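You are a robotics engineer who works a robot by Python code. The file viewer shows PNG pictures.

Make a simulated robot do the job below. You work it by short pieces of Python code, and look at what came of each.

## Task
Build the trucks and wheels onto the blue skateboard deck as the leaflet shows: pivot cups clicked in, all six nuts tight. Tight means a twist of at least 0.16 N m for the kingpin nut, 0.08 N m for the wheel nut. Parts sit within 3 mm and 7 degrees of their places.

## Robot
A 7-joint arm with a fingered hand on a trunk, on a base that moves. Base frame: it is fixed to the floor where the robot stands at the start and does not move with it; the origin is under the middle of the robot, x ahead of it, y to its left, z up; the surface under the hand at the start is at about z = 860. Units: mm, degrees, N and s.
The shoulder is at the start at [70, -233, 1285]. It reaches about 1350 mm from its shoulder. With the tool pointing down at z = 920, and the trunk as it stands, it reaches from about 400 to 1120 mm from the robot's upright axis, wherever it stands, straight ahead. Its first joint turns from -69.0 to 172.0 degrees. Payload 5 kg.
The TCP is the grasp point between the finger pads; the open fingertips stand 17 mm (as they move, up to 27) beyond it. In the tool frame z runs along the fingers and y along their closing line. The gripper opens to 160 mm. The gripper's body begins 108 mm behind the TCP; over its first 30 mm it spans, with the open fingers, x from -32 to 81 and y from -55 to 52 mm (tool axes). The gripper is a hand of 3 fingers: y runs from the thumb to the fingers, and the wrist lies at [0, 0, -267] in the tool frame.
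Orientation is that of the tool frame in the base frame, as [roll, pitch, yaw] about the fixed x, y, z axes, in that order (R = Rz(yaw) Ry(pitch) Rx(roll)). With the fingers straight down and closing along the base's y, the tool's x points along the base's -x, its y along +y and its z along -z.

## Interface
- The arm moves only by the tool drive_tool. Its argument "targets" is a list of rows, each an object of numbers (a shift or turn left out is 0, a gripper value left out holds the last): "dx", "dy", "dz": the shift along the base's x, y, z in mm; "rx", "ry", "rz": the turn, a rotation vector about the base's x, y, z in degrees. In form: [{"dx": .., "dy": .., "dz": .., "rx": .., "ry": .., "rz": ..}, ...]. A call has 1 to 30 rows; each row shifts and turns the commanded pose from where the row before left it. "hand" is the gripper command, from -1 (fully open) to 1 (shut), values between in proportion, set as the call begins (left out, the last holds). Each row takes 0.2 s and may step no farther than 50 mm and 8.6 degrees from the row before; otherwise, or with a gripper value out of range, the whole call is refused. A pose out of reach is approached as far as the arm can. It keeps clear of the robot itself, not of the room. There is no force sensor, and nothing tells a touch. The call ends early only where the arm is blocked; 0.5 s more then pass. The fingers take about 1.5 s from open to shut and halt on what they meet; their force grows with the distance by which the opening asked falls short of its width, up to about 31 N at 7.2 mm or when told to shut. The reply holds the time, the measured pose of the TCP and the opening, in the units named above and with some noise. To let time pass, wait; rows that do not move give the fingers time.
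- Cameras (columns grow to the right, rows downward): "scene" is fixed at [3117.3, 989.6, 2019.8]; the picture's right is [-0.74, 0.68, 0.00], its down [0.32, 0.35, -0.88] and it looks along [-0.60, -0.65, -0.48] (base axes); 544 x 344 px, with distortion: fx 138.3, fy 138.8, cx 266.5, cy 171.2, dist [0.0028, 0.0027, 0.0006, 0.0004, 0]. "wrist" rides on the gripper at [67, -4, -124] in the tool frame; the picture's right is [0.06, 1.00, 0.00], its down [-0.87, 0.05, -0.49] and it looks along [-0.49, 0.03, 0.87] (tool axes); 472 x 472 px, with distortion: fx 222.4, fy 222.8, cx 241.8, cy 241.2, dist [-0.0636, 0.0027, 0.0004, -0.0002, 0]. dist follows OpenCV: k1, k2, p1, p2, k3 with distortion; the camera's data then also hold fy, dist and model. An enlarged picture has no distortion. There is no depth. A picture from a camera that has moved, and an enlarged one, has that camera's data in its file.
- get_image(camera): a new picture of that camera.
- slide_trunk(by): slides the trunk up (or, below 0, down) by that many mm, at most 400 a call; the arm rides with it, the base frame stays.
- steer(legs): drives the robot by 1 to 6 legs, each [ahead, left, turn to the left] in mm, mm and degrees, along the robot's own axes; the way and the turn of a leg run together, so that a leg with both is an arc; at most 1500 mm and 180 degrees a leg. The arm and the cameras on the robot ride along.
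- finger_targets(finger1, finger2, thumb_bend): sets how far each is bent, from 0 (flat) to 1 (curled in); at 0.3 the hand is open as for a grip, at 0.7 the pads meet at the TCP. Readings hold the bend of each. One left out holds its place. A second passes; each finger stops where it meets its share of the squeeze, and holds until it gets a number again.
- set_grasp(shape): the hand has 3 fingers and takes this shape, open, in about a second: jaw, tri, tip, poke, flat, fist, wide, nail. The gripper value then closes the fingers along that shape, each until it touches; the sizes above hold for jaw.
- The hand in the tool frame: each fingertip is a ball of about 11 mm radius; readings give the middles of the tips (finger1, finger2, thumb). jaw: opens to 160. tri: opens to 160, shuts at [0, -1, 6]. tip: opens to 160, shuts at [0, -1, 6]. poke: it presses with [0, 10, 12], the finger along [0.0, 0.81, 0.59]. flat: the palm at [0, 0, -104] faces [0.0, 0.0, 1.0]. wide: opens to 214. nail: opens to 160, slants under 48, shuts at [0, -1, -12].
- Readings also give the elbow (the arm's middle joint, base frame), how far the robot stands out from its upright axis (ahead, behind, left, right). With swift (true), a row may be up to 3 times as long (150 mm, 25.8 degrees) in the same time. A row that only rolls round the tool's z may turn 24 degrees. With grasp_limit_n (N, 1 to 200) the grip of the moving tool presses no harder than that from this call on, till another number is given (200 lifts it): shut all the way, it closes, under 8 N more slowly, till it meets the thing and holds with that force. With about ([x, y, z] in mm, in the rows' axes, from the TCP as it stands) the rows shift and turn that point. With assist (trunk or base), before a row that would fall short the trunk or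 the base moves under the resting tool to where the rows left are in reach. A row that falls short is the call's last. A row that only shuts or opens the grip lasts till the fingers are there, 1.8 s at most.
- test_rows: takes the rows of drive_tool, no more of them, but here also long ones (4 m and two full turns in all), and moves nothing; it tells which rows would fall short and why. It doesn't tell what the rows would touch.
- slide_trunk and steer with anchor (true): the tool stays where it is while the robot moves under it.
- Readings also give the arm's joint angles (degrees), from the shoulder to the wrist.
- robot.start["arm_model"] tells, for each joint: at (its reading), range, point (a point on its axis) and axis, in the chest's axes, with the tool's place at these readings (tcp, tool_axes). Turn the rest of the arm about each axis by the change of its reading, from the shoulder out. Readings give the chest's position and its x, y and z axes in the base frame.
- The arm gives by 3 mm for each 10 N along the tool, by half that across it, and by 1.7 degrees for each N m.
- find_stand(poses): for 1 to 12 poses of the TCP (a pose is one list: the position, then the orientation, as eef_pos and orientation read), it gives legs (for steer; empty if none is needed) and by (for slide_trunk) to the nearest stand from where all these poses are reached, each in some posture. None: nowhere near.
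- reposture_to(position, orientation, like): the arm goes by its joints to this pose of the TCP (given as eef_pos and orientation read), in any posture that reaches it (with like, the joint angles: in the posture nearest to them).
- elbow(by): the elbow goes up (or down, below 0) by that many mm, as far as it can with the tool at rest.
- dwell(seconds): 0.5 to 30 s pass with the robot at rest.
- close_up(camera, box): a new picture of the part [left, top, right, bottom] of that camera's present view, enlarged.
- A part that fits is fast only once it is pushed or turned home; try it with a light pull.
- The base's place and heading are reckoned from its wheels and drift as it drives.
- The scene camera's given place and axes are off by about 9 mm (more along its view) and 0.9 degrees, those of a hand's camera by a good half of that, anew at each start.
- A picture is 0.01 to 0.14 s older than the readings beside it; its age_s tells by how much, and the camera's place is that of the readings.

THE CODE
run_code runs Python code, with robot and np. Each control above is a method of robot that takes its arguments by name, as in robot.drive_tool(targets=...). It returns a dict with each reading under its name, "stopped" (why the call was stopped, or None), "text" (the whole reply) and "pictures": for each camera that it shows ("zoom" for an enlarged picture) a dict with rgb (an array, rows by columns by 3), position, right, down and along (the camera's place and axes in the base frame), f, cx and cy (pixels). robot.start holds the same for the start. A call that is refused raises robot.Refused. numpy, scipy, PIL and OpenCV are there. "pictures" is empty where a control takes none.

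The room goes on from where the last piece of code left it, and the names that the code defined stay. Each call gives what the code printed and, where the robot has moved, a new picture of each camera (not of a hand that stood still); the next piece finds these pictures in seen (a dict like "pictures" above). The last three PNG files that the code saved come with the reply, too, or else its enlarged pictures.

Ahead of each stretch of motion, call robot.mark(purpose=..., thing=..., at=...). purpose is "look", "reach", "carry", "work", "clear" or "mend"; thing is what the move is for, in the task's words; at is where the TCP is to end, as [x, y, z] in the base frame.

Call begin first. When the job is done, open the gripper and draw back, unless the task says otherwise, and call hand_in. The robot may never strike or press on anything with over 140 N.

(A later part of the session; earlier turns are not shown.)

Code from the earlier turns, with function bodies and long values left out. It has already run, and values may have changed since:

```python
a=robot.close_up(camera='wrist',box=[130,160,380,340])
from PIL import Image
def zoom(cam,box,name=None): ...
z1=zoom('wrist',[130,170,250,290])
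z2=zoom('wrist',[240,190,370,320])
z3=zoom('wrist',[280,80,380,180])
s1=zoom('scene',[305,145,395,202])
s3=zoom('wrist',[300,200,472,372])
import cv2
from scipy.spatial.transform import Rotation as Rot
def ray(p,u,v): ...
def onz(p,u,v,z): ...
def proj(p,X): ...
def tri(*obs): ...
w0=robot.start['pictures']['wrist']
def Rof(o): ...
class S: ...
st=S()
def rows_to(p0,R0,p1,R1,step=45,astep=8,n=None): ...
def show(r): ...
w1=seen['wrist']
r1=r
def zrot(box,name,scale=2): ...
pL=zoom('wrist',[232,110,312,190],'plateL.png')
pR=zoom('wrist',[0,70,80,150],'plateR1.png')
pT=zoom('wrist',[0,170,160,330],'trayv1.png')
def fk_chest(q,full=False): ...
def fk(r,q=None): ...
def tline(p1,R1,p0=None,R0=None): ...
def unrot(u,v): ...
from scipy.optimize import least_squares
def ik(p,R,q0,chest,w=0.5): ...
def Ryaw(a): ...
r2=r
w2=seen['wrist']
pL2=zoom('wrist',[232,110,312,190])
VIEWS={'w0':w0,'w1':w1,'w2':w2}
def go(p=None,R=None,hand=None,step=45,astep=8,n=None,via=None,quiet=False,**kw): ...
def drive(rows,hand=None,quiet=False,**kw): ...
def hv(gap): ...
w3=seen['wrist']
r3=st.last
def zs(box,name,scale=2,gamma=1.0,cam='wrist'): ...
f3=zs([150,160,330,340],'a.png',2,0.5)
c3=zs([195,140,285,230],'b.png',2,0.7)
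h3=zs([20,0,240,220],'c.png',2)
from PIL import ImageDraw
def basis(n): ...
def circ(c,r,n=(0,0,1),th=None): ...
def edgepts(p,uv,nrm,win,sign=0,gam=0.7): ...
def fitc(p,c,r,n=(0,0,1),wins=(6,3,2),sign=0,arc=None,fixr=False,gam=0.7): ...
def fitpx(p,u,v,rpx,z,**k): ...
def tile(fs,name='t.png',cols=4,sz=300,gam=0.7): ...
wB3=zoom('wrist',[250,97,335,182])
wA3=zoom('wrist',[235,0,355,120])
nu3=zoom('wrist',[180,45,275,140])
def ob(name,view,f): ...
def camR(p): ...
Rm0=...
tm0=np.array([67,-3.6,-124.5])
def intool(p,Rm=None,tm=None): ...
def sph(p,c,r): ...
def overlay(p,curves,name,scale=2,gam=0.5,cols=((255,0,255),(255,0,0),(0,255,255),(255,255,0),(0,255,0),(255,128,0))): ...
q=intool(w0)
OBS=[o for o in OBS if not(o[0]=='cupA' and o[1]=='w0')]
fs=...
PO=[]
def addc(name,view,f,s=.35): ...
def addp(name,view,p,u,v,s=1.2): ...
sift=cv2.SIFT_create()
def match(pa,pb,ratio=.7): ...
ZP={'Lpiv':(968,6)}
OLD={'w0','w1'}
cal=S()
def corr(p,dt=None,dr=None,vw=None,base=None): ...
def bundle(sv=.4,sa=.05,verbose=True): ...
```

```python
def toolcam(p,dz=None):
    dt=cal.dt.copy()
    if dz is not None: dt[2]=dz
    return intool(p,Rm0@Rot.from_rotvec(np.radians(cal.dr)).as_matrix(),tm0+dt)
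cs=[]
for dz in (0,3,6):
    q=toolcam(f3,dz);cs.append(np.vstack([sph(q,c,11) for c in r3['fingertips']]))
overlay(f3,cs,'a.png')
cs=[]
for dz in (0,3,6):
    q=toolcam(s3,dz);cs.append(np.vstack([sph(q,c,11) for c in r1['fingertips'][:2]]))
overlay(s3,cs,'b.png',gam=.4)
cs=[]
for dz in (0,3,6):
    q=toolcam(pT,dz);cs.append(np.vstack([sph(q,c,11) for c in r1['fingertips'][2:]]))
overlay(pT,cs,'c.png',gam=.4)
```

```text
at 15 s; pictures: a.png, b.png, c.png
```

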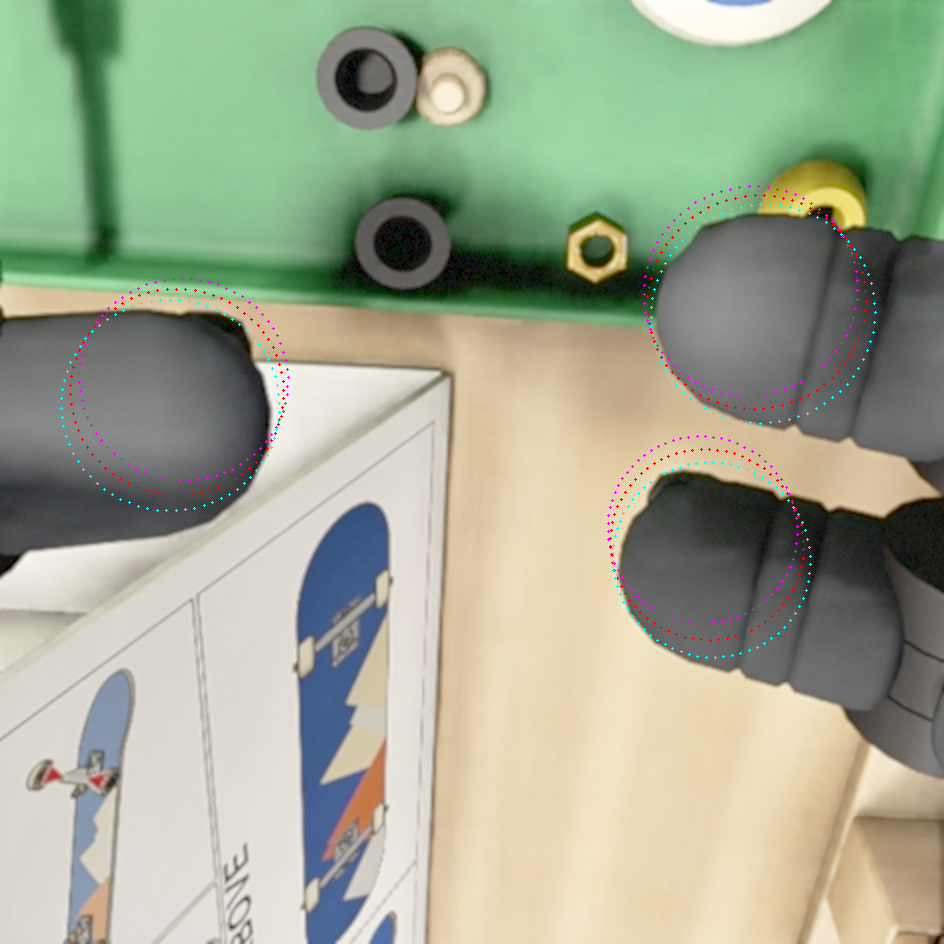

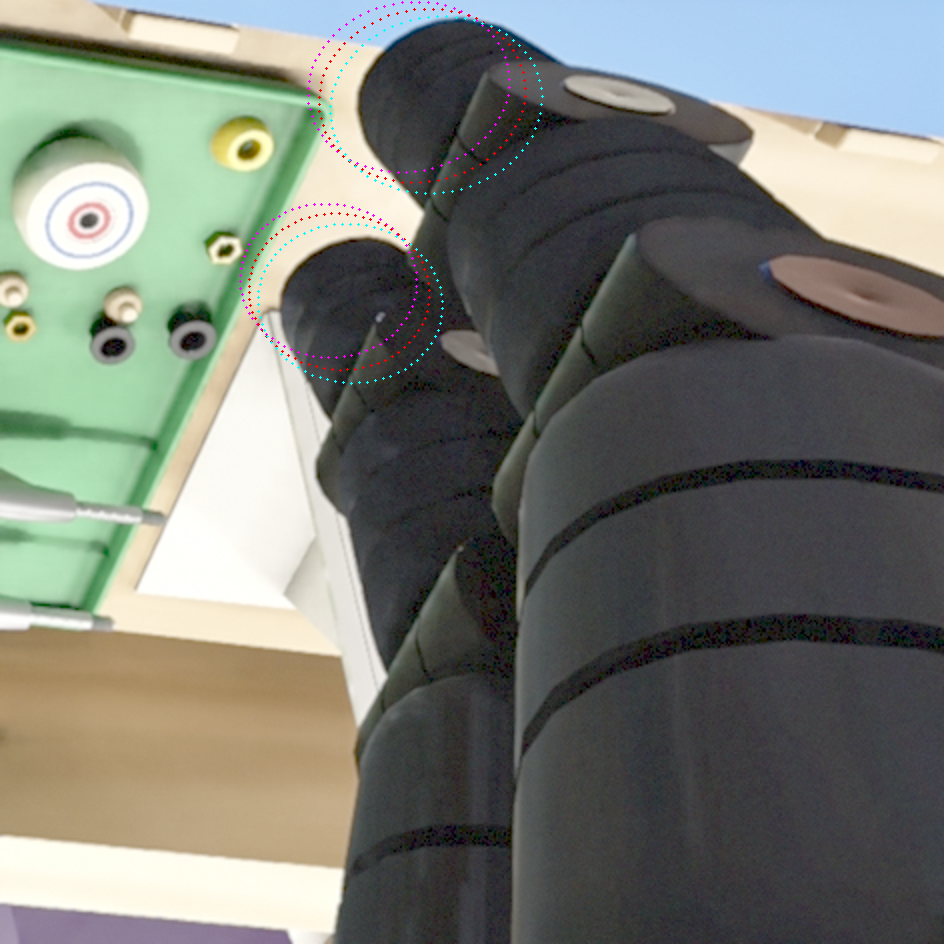

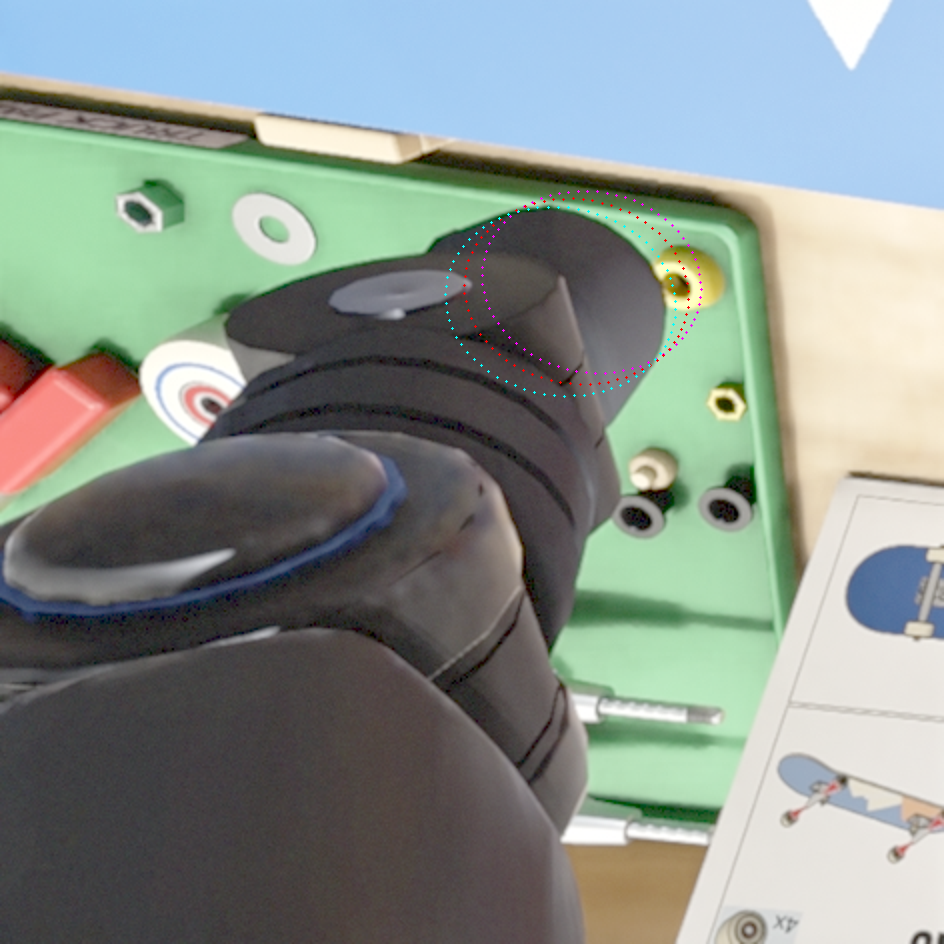

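```python
import inspect
cal.prior=np.array([0,0,8.]);cal.ps=np.array([3.5,3.5,1.2])
def bundle(sv=.3,sa=.04,verbose=True,only=None):
    from collections import Counter
    cnt=Counter((o[0]) for o in {(o[0],o[1]) for o in PO});obs=[o for o in PO if cnt[o[0]]>1]
    names=sorted({o[0] for o in obs});views=sorted({o[1] for o in obs},key=lambda s:(len(s),s))
    X0=[]
    for n in names:
        oo=[o for o in obs if o[0]==n]
        X0.append(onz(corr(oo[0][2]),*oo[0][3],ZP[n][0]) if n in ZP else tri(*[(corr(o[2]),*o[3]) for o in oo])[0])
    nv=len(views);vi={v:i for i,v in enumerate(views)};ni={n:i for i,n in enumerate(names)}
    V=np.array([vi[o[1]] for o in obs]);N=np.array([ni[o[0]] for o in obs]);Rg=np.array([camR(o[2]) for o in obs]);tg=np.array([o[2]['position'] for o in obs],float)
    dc=np.array([camR(o[2]).T@ray(o[2],*o[3])[1] for o in obs]);xy=dc[:,:2]/dc[:,2:];wt=np.array([o[2]['f']/o[4] for o in obs]);old=np.array([o[1] in OLD for o in obs])
    def un(x): return x[:3],x[3:6],x[6:9],x[9:9+6*nv].reshape(-1,6),x[9+6*nv:].reshape(-1,3)
    def f(x):
        dt,dr,b,vw,X=un(x)
        t=tg+Rg@(Rm0.T@dt)+vw[V,:3];R=Rot.from_rotvec(np.radians(vw[:,3:])).as_matrix()[V]@Rg@Rot.from_rotvec(np.radians(dr)).as_matrix()
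        B=Rot.from_euler('z',b[2],degrees=True).as_matrix();t[old]=(t[old]-[700,200,0])@B.T+[700+b[0],200+b[1],0];R[old]=B@R[old]
        c=np.einsum('nji,nj->ni',R,X[N]-t);e=(c[:,:2]/c[:,2:]-xy)*wt[:,None]
        return np.r_[e.ravel(),(dt-cal.prior)/cal.ps,dr/.4,b/[1.5,1.5,.15],(vw/([sv]*3+[sa]*3)).ravel(),[(X[ni[n],2]-z)/s for n,(z,s) in ZP.items() if n in ni]]
    s=least_squares(f,np.r_[cal.dt,cal.dr,np.zeros(3+6*nv),np.ravel(X0)],loss='soft_l1',f_scale=2,x_scale='jac')
    dt,dr,b,vw,X=un(s.x);cal.dt,cal.dr,cal.base=dt.copy(),dr.copy(),b.copy();cal.vw=dict(zip(views,vw));cal.X=dict(zip(names,X))
    sd=np.sqrt(np.diag(np.linalg.inv(s.jac.T@s.jac)));e=s.fun[:2*len(obs)].reshape(-1,2)
    print('dt',dt,'+-',sd[:3],'dr',dr,'+-',sd[3:6],'base',b,'rms',np.sqrt((e**2).mean()).round(2),'cost',round(s.cost,1))
    if verbose:
        for v in views[-6:]: print(' ',v,cal.vw[v])
        for n in names:
            if only is None or n in only: print(' ',n,cal.X[n],'+-',sd[9+6*nv+3*ni[n]:][:3],[(o[1],round(float(np.linalg.norm(ee)),1)) for o,ee in zip(obs,e) if o[0]==n])
ZP={'Lpiv':(960,6)}
bundle(verbose=False)
def C(p,v=None): return corr(p,vw=cal.vw.get(v),base=cal.base if v in OLD else None)
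print({k:cal.X[k] for k in('cupA','cupB','washD','wnutB')})
# wall's top line, seen in w3 and in w0
for z in (872,876,880,884):
    print(z,[onz(C(c3,'w3'),u,v,z)[:2] for u,v in((0,397),(167,409),(400,424))],[onz(C(z2,'w0'),u,v,z)[:2] for u,v in((455,100),(372,280),(300,437))])
cz=zs([200,175,290,235],'a.png',2,0.6)
Image.fromarray(z2['rgb'][60:330,270:472]).resize((808,1080),Image.BICUBIC).save('b.png')
```

```text
dt [-8.54  1.58  8.  ] +- [0.94 1.08 1.2 ] dr [ 0.36  0.16 -0.39] +- [0.11 0.1  0.08] base [-1.31  0.29 -0.05] rms 0.23 cost 6.2
{'cupA': array([868.99, 162.97, 884.81]), 'cupB': array([863.14, 199.24, 884.88]), 'washD': array([759.  ,  51.39, 870.41]), 'wnutB': array([818.49, 204.71, 876.52])}
872 [array([904.76, 215.73]), array([864.74, 219.52]), array([808.25, 224.41])] [array([752.89, 231.48]), array([881.74, 221.14]), array([1026.66,  209.81])]
876 [array([903.81, 214.12]), array([864.41, 217.84]), array([808.79, 222.66])] [array([751.38, 228.89]), array([879.01, 218.65]), array([1022.56,  207.42])]
880 [array([902.85, 212.5 ]), array([864.08, 216.17]), array([809.34, 220.9 ])] [array([749.88, 226.3 ]), array([876.28, 216.16]), array([1018.45,  205.04])]
884 [array([901.89, 210.88]), array([863.74, 214.49]), array([809.88, 219.15])] [array([748.37, 223.71]), array([873.55, 213.67]), array([1014.35,  202.66])]
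at 15 s; pictures: a.png, b.png
```

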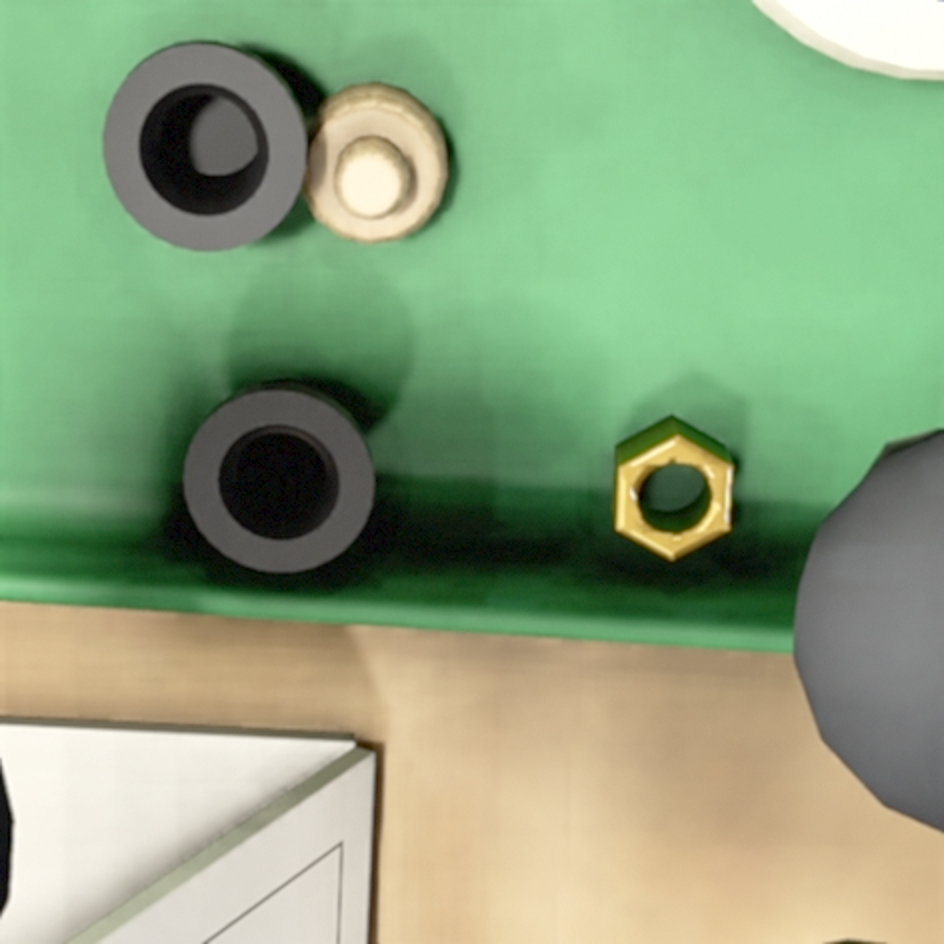

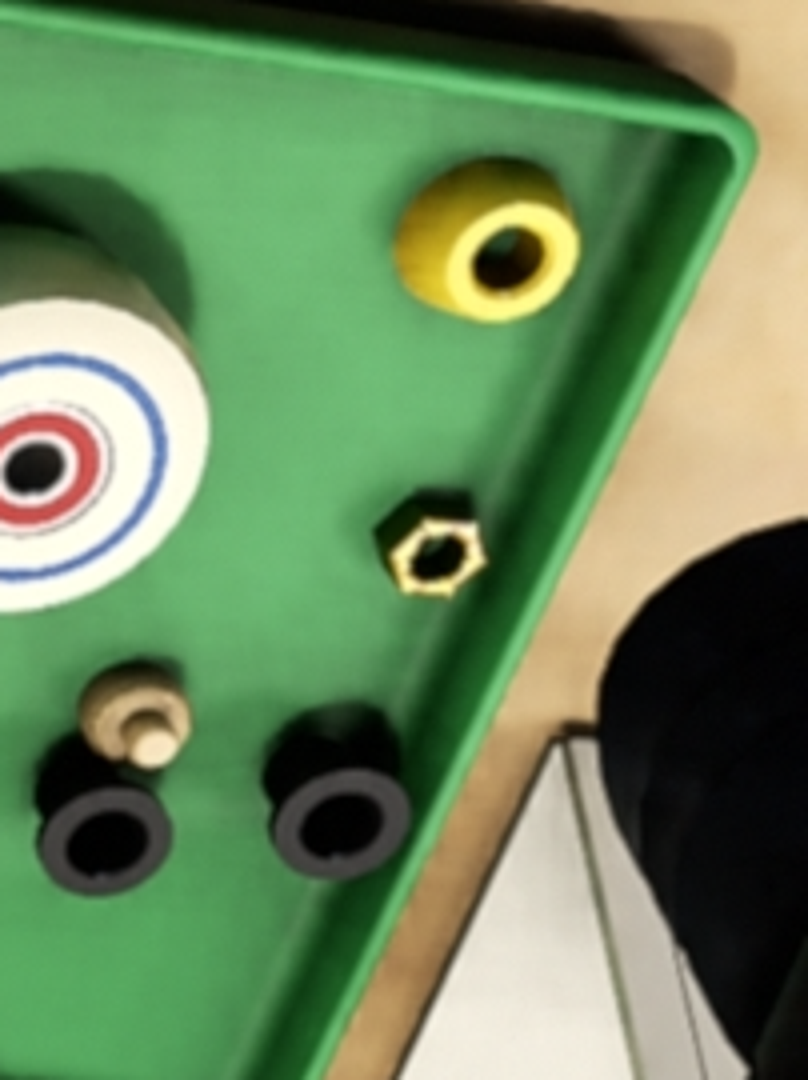

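```python
g1=zs([0,170,200,370],'a.png',2,0.45)
g2=zs([272,170,472,370],'b.png',2,0.45)
print(proj(s1|{'position':robot.start['pictures']['scene']['position']},[845,170,1060]))
sc=seen['scene'];uv=proj(sc,[845,170,1070]);print(uv)
g3=zs([uv[0]-14,uv[1]-10,uv[0]+14,uv[1]+10],'c.png',2,0.6,cam='scene')
```

```text
[166.69  95.58]
[332.6  160.23]
at 15 s; pictures: a.png, b.png, c.png
```

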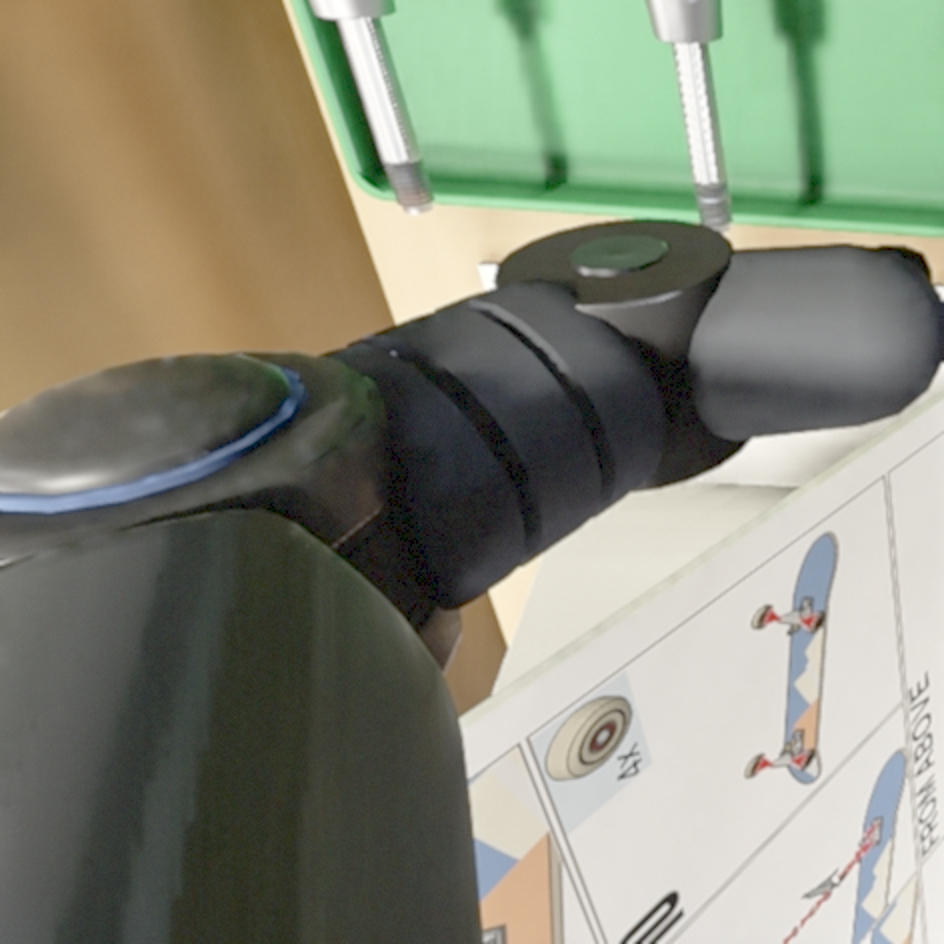

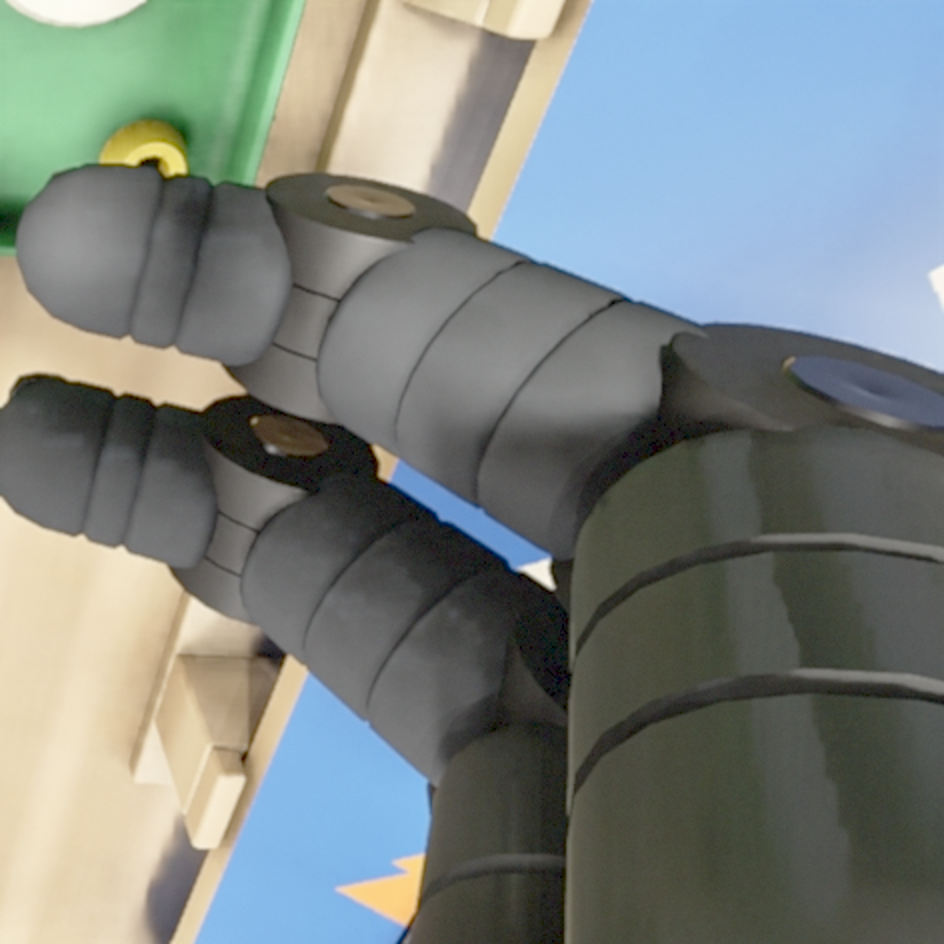

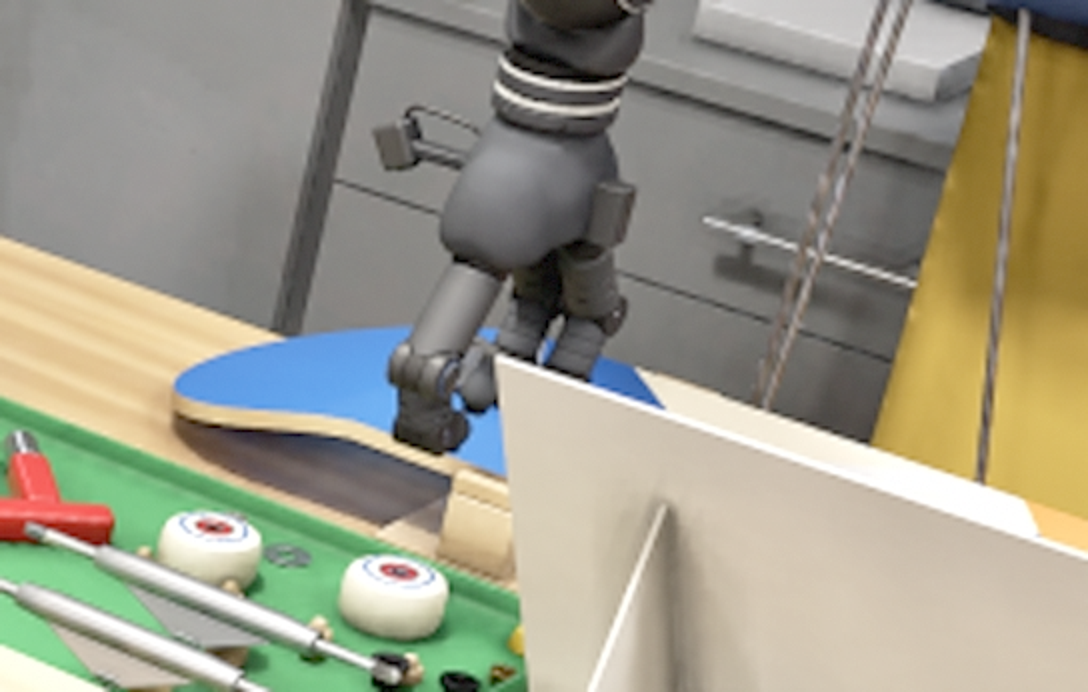

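```python
def onx(q,u,v,x):
    o,d=ray(q,u,v);return o+d*(x-o[0])/d[0]
for hw in (12,13.5):
    q=toolcam(g2);print('hw',hw,'nail f1 dip',onx(q,185,100,15+hw),'f2 dip',onx(q,144,217,-15+hw),'f1 pip',onx(q,440,196,15+hw+1.5))
    q=toolcam(g1);print('   th dip',onx(q,310,127,hw+1),'th pip',onx(q,68,212,hw+4))
    q=toolcam(s3);print('   jaw f1 dip',onx(q,309,47,15+hw),'f2 dip',onx(q,240,176,-15+hw),'f1 pip',onx(q,436,147,15+hw+1.5))
    q=toolcam(pT);print('   jaw th dip',onx(q,200,145,hw+1),'th pip',onx(q,100,260,hw+4))
q=toolcam(f3);print('nail bump th',[onx(q,122,162,x) for x in(3,5,7)],'f2',[onx(q,332,240,x) for x in(-12,-10,-8)])
```

```text
hw 12 nail f1 dip [ 27.    52.91 -23.47] f2 dip [ -3.    52.65 -23.84] f1 pip [ 28.5   70.59 -61.66]
   th dip [ 13.   -54.68 -22.44] th pip [ 16.   -70.13 -61.89]
   jaw f1 dip [ 27.    85.92 -21.75] f2 dip [ -3.    85.08 -22.01] f1 pip [ 28.5   71.11 -61.31]
   jaw th dip [ 13.   -86.52 -20.86] th pip [ 16.   -68.3  -60.54]
hw 13.5 nail f1 dip [ 28.5   50.29 -27.9 ] f2 dip [ -1.5   51.32 -26.1 ] f1 pip [ 30.    66.96 -64.4 ]
   th dip [ 14.5  -52.95 -25.55] th pip [ 17.5  -67.72 -63.82]
   jaw f1 dip [ 28.5   81.73 -26.27] f2 dip [ -1.5   82.95 -24.32] f1 pip [ 30.    67.45 -64.07]
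   jaw th dip [ 14.5  -83.73 -24.02] th pip [ 17.5  -65.96 -62.52]
nail bump th [array([  3.  , -25.69,   4.16]), array([  5.  , -24.84,  -0.19]), array([  7.  , -23.99,  -4.54])] f2 [array([-12.  ,  24.82,  -0.14]), array([-10.  ,  24.06,  -3.45]), array([-8.  , 23.3 , -6.75])]
at 15 s; pictures: none, as the robot has not moved
```

```python
robot.mark(purpose='reach',thing='pivot cup',at=[866,205,891])
r=robot.finger_targets(finger1=0.61,finger2=1.0,thumb_bend=0.61);show(r);st.last=r
g=zs([100,100,400,400],'a.png',2,0.45)
uv=proj(sc,[845,170,1040]);g3=zs([uv[0]-12,uv[1]-8,uv[0]+12,uv[1]+8],'c.png',2,0.6,cam='scene')
```

```text
t 16.5 pos [844.0, 171.1, 1012.9] ori [179.9, -0.1, -95.0] gap 37.4 stop None
  q [108.0, 18.2, -125.8, 88.9, -60.5, 17.3, -15.1] tips [[14.4, 28.8, 5.6], [-15.2, -25.1, -53.4], [0.2, -20.8, -3.2]] bend [0.61, 1.0, 0.62]
at 17 s; pictures: scene, wrist, a.png, c.png
```

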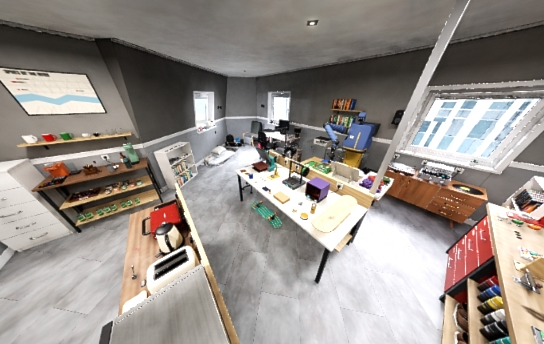

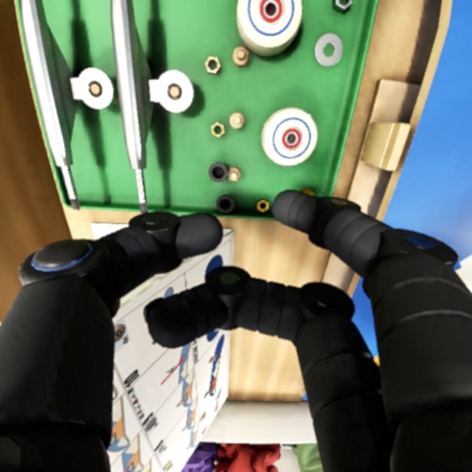

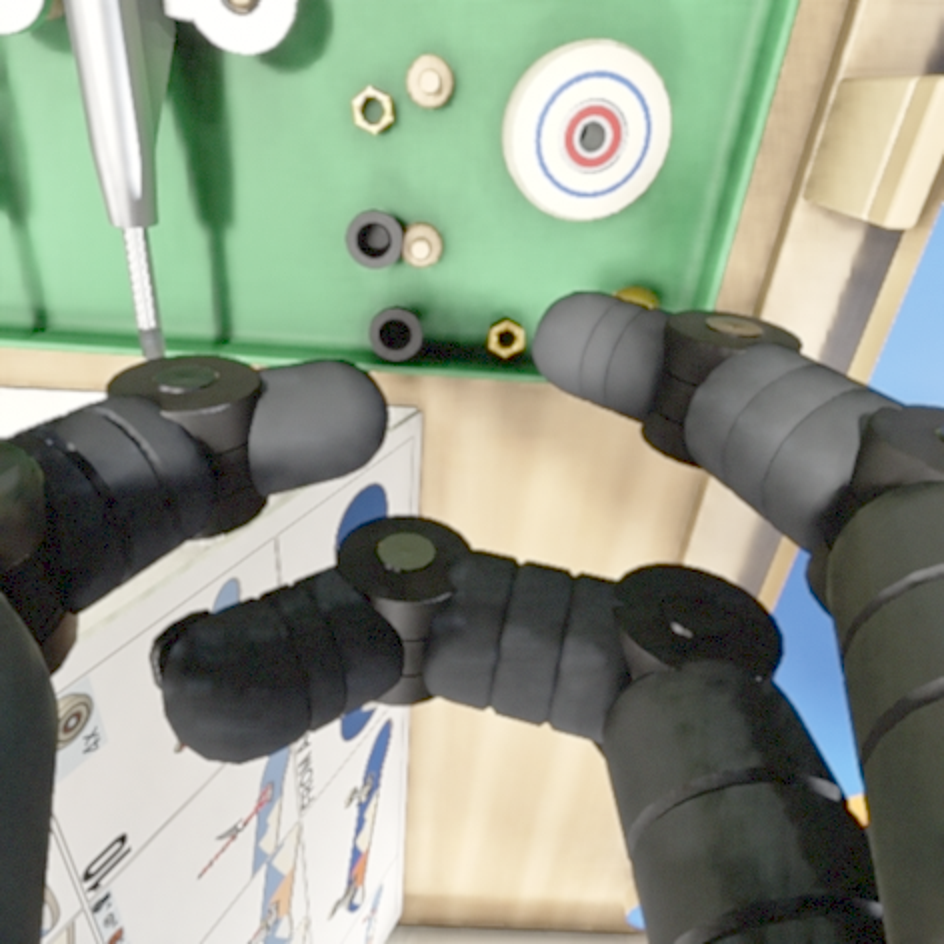

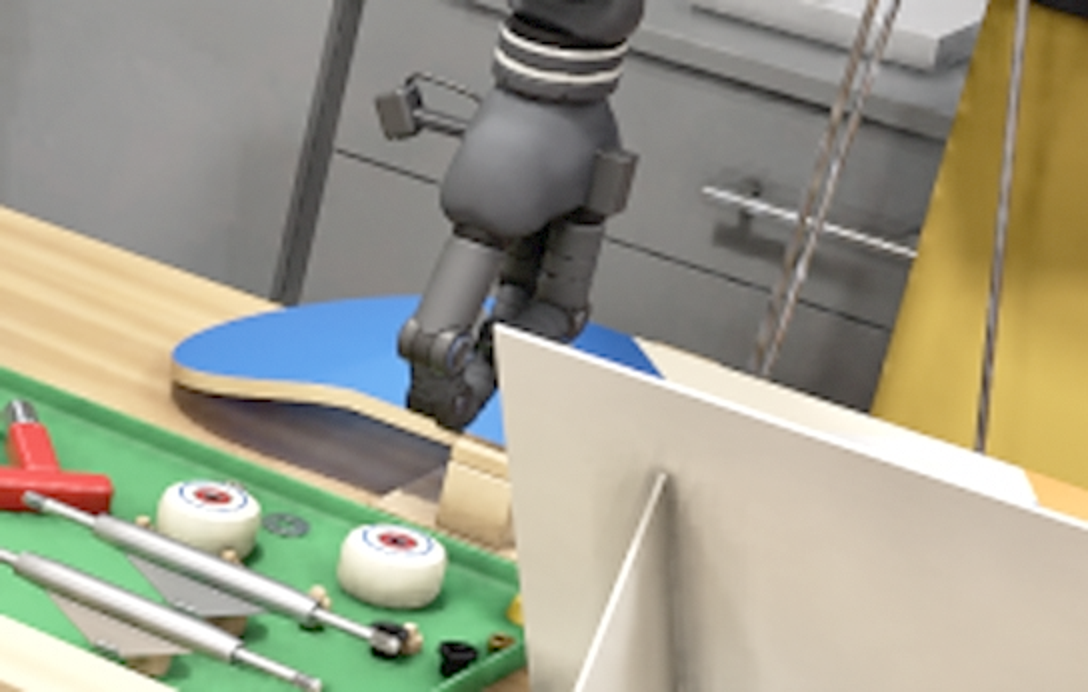

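```python
r=robot.finger_targets(thumb_bend=0.61);show(r);st.last=r
p=robot.get_image(camera='wrist')['pictures']['wrist'];print(p['position'],w3['position'],p['along']*100,w3['along']*100)
```

```text
t 17.4 pos [844.1, 171.0, 1012.7] ori [179.9, -0.1, -95.0] gap 37.4 stop None
  q [108.0, 18.2, -125.8, 88.9, -60.5, 17.3, -15.1] tips [[14.8, 28.6, 7.0], [-15.2, -25.1, -53.4], [0.2, -20.8, -3.2]] bend [0.61, 1.0, 0.62]
[ 843.2  104.7 1138.7] [ 844.1  103.2 1136.9] [  1.19  48.96 -87.19] [  1.37  48.71 -87.32]
at 17 s; pictures: scene, wrist
```

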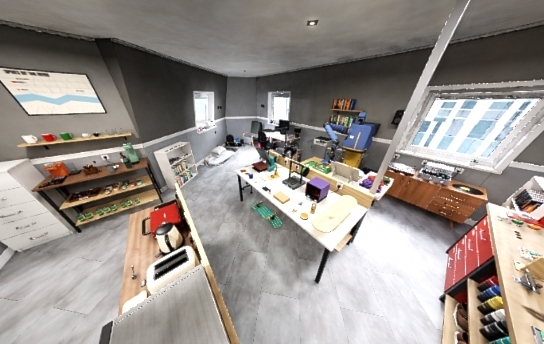

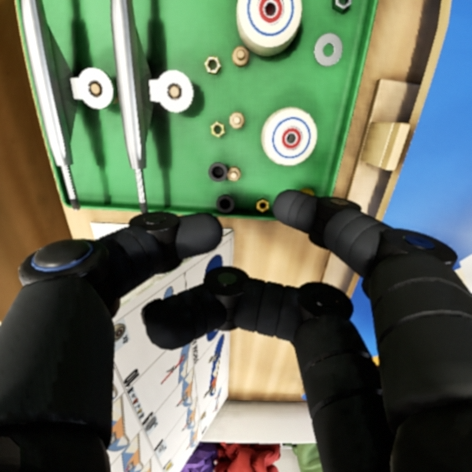

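```python
w4=seen['wrist'];VIEWS['w4']=w4
g1=zs([20,150,240,370],'a.png',2,0.45)
g2=zs([252,150,472,370],'b.png',2,0.45)
```

```text
at 17 s; pictures: a.png, b.png
```

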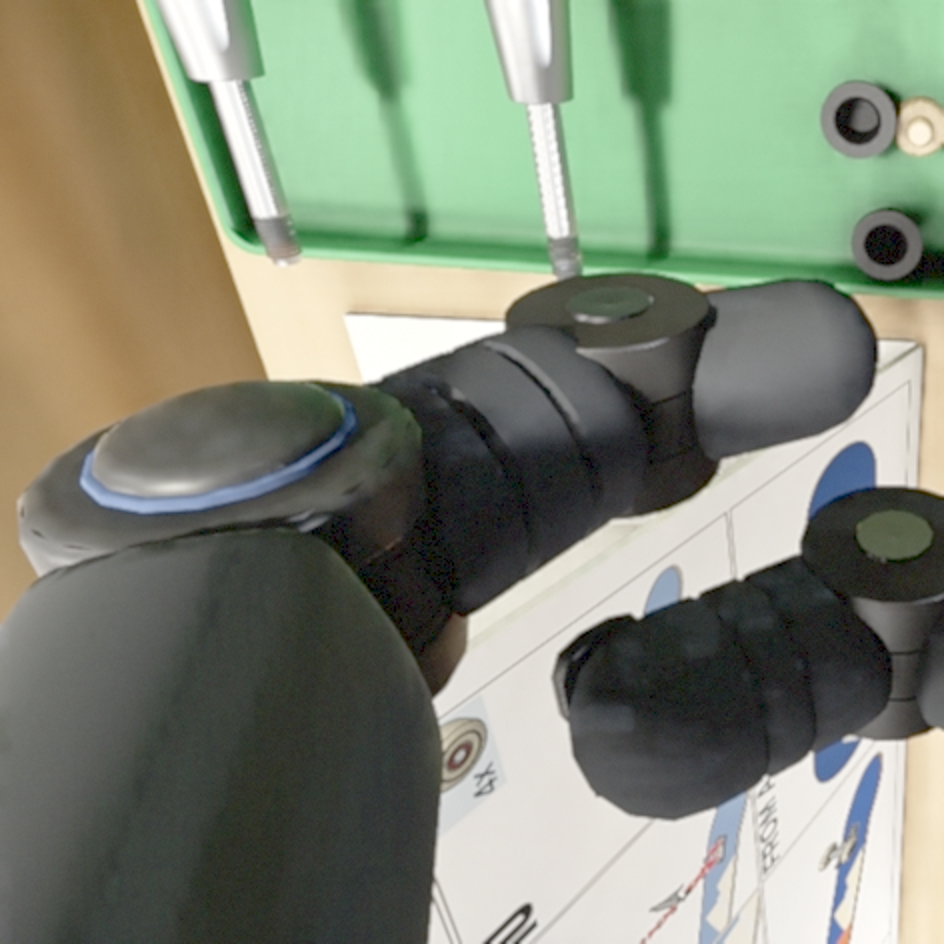

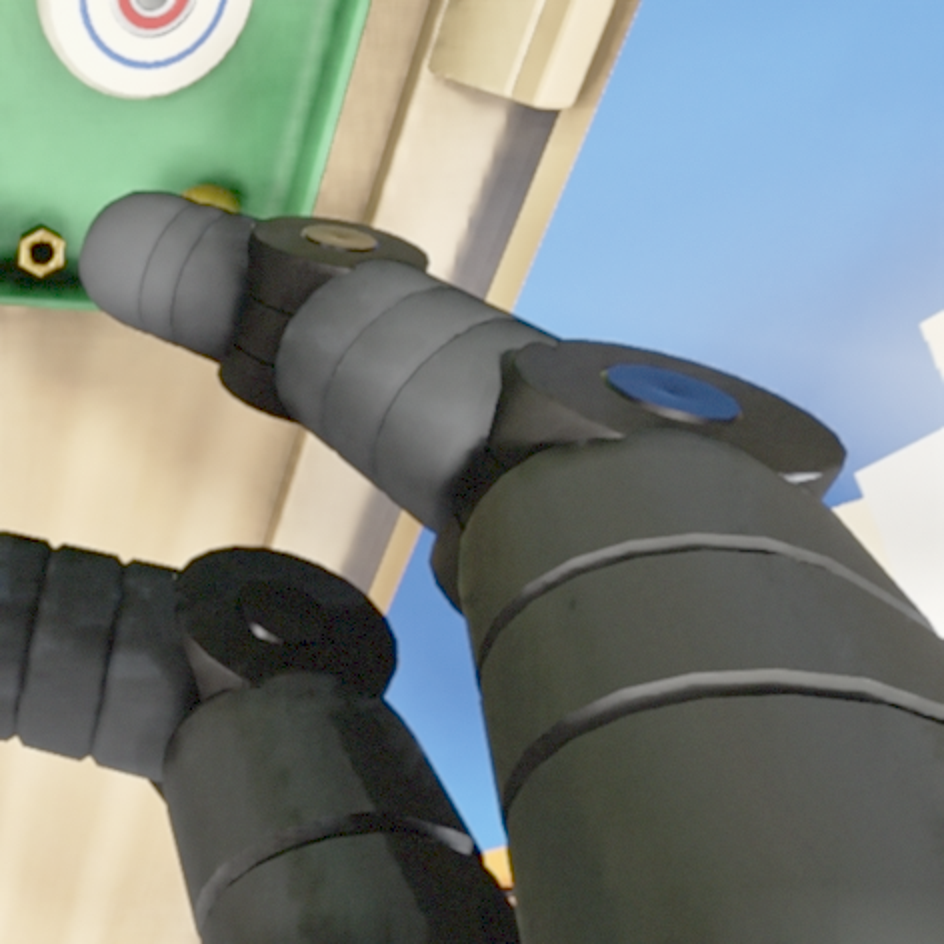

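```python
hw=12.5
q=toolcam(g1);print('th dip',onx(q,305,151,hw+1),'th pip',onx(q,110,218,hw+4),'f2 dip',onx(q,447,267,-15+hw))
q=toolcam(g2);print('f1 dip',onx(q,169,118,15+hw),'f1 pip',onx(q,336,196,15+hw+1.5),'f2 pip',onx(q,141,309,-15+hw+1.5))
q=toolcam(g1);print('nail',[onx(q,279,342,x) for x in(-17,-15,-13)])
overlay(w4,[sph(toolcam(w4),c,11) for c in st.last['fingertips']],'a.png')
print(robot.finger_targets.__doc__)
```

```text
th dip [ 13.5  -40.95 -18.59] th pip [ 16.5  -59.42 -56.31] f2 dip [ -2.5   -4.16 -40.42]
f1 dip [ 27.5   46.43 -16.04] f1 pip [ 29.    57.5  -56.49] f2 pip [ -1.    34.58 -52.55]
nail [array([-17.  , -39.1 , -50.85]), array([-15.  , -38.11, -52.59]), array([-13.  , -37.13, -54.33])]
None
at 17 s; pictures: a.png
```

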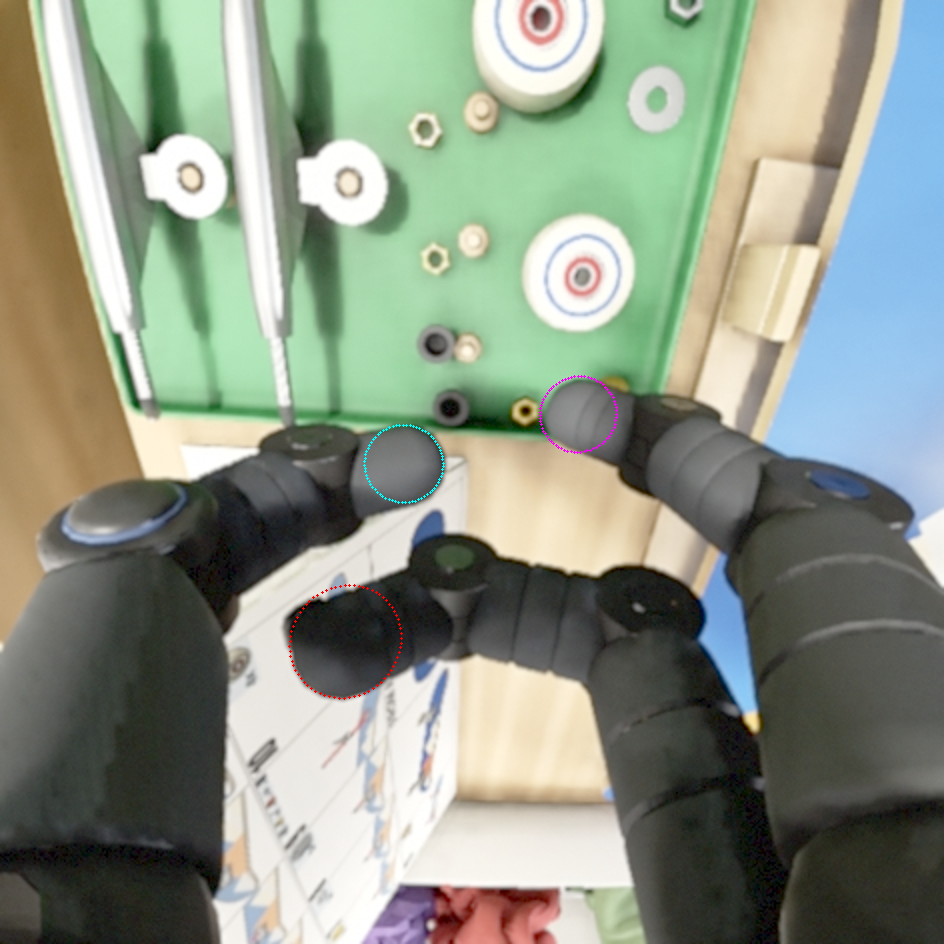

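```python
r=robot.set_grasp(shape='tip');show(r)
r=robot.finger_targets(finger1=0.62,finger2=1.0,thumb_bend=0.62);show(r);st.last=r
```

```text
t 18.3 pos [844.1, 171.0, 1012.7] ori [179.9, -0.1, -95.0] gap 159.8 stop None
  q [108.0, 18.2, -125.8, 88.9, -60.5, 17.3, -15.1] tips [[14.7, 87.7, 7.2], [-15.6, 82.3, 9.5], [-0.3, -91.4, 5.7]] bend [0.31, 0.34, 0.31]
t 19.6 pos [844.1, 171.0, 1012.7] ori [179.9, -0.1, -95.0] gap 68.9 stop None
  q [108.0, 18.2, -125.8, 88.9, -60.5, 17.3, -15.1] tips [[14.7, 36.7, 12.3], [-14.7, 19.8, 9.8], [0.3, -44.4, 12.3]] bend [0.55, 0.64, 0.62]
at 20 s; pictures: scene, wrist
```

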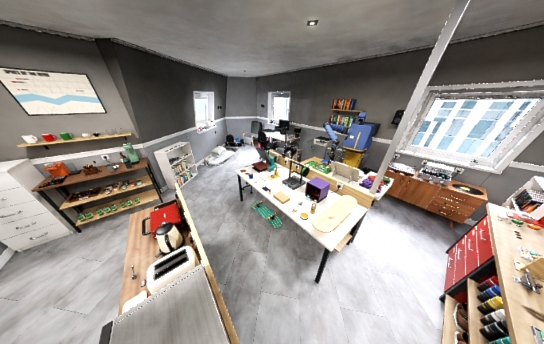

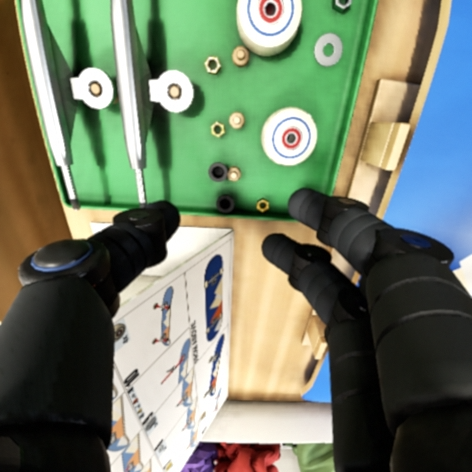

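```python
r=robot.dwell(seconds=0.5);show(r);st.last=r
```

```text
t 20.1 pos [844.1, 171.0, 1012.7] ori [179.9, -0.1, -95.0] gap 43.4 stop None
  q [108.0, 18.2, -125.8, 88.9, -60.5, 17.3, -15.1] tips [[15.3, 28.6, 7.2], [-14.5, -9.8, -4.6], [0.0, -28.4, 5.7]] bend [0.61, 0.79, 0.62]
at 20 s; pictures: scene, wrist
```

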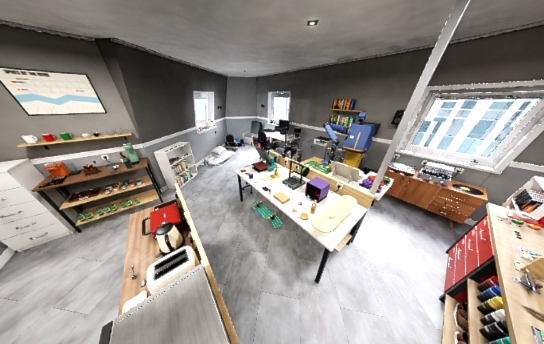

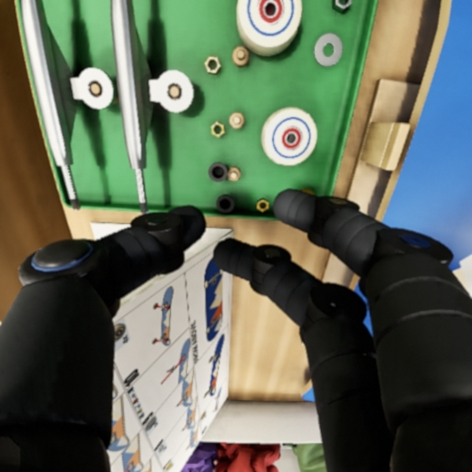

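```python
ZF=868.5
za=a['pictures']['zoom']
Z1=C(z1,'w0');Z2=C(z2,'w0');ZA=C(za,'w0');H3=C(h3,'w3');Z3=C(z3,'w0');PL=C(pL,'w1');PL2=C(pL2,'w2');C3=C(c3,'w3')
print('axle1 end',tri((Z2,334,397),(C(pT,'w1'),361,358),(H3,303,462)),'axle1 shoulder',tri((Z2,268,389),(H3,291,380)),'other shoulder',tri((Z2,65,366),(H3,229,6)))
print('axle2 end',tri((ZA,359,369),(H3,174,451)),'sh',tri((H3,149,369),(ZA,322,366)))
print('peg4 top',tri((Z2,307,243),(C3,211,198)),'peg3',tri((Z2,223,232),(C(nu3,'w3'),289,389)))
print('coneB',tri((Z2,397,124),(C(pT,'w1'),338,142)))
for n,(p,u,v) in dict(nl=(Z2,456,94),nr=(Z1,33,38),fr=(ZA,30,334),fl=(H3,157,440),fl0=(ZA,358,364)).items(): print(n,onz(p,u,v,883))
fs=[(n,fitpx(p,u,v,rp,z,**k)) for n,(p,u,v,rp,z,k) in dict(washA=(Z1,98,101,27,870.4,{}),washB=(Z1,90,235,25,870.4,{}),washC=(Z1,109,336,23,870.4,{}),washDi=(C(wA3,'w3'),350,217,19,870.4,dict(wins=(4,2,1.5))),
   bushA=(Z1,377,438,17,884,dict(wins=(3,2,1.5),arc=[(0,180)])),bushAi=(Z1,377,438,7,884,dict(wins=(3,2,1.5),sign=1)),coneAi=(Z1,304,408,7,881,dict(wins=(3,2,1.5),sign=1)),
   whC=(ZA,88,318,16,900.7,dict(wins=(2,1.5),sign=1)),whD=(ZA,155,335,15,900.7,dict(wins=(2,1.5),sign=1)),whB=(C(wB3,'w3'),232,234,142,893,dict(wins=(8,4,2),sign=-1)),whBi=(C(wB3,'w3'),235,246,24,900.5,dict(wins=(4,2,1.5),sign=1)),
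   Lpivi=(PL2,333,276,33,960,dict(wins=(3,2),sign=1)),Lboss=(PL2,157,245,57,952,dict(wins=(4,2),sign=-1)),Rboss=(Z3,281,240,44,952,dict(wins=(4,2),sign=-1,arc=[(90,270)])),Rpiv=(Z3,160,215,41,960,dict(wins=(4,2),sign=-1,arc=[(90,300)])),Lking=(PL2,175,273,18,1001,dict(wins=(3,2),sign=-1))).items()]
tile(fs)
for n,f in fs: print(n,f['c'],round(f['r'],2))
for n,(p,u,v,z) in dict(wnutA=(Z1,63,164,876.5),knutA=(Z1,97,421,878),bushB=(ZA,44,324,884),toolK=(Z1,265,155,880),toolW=(Z1,284,360,880),toolE=(Z1,432,282,880),peg1=(Z2,47,207,885),peg2=(C(wA3,'w3'),45,247,885)).items(): print(n,onz(p,u,v,z))
```

```text
axle1 end (array([944.81, 196.29, 916.  ]), [0.37, 0.42, 0.46]) axle1 shoulder (array([937.88, 149.44, 919.86]), [1.17, 1.17]) other shoulder (array([928.91,  19.05, 918.77]), [1.1, 1.1])
axle2 end (array([1014.88,  186.88,  919.46]), [0.6, 0.6]) sh (array([1019.95,  142.12,  910.49]), [1.84, 1.84])
peg4 top (array([852.31, 168.07, 877.96]), [0.09, 0.09]) peg3 (array([847.09, 112.82, 879.21]), [0.05, 0.05])
coneB (array([767.35, 198.54, 879.13]), [0.17, 0.17])
nl [745.15 223.66 883.  ]
nr [ 703.46 -225.76  883.  ]
fr [1017.62 -257.72  883.  ]
fl [1053.62  191.65  883.  ]
fl0 [1045.19  205.5   883.  ]
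washA [ 736.69 -203.88  870.4 ] 13.43
washB [ 812.62 -217.48  870.4 ] 13.45
washC [ 878.25 -214.79  870.4 ] 13.44
washDi [759.03  51.43 870.4 ] 5.29
bushA [932.28 -54.91 884.  ] 12.44
bushAi [931.98 -54.91 884.  ] 4.89
coneAi [ 916.39 -100.09  881.  ] 4.82
whC [ 966.17 -171.64  900.7 ] 18.89
whD [990.14 -86.12 900.7 ] 18.86
whB [794.17 129.12 893.  ] 25.76
whBi [795.28 128.86 900.5 ] 4.54
Lpivi [629.37 505.4  960.  ] 8.06
Lboss [626.89 465.24 952.  ] 13.11
Rboss [593.85 101.06 952.  ] 13.53
Rpiv [590.14  58.34 960.  ] 12.4
Lking [ 626.47  465.02 1001.  ] 3.74
wnutA [ 769.37 -223.57  876.5 ]
knutA [ 935.93 -226.21  878.  ]
bushB [ 996.85 -235.78  884.  ]
toolK [ 755.91 -118.58  880.  ]
toolW [ 881.8  -111.31  880.  ]
toolE [824.11 -28.77 880.  ]
peg1 [833.12   0.88 885.  ]
peg2 [842.43  59.21 885.  ]
at 20 s; pictures: t.png
```

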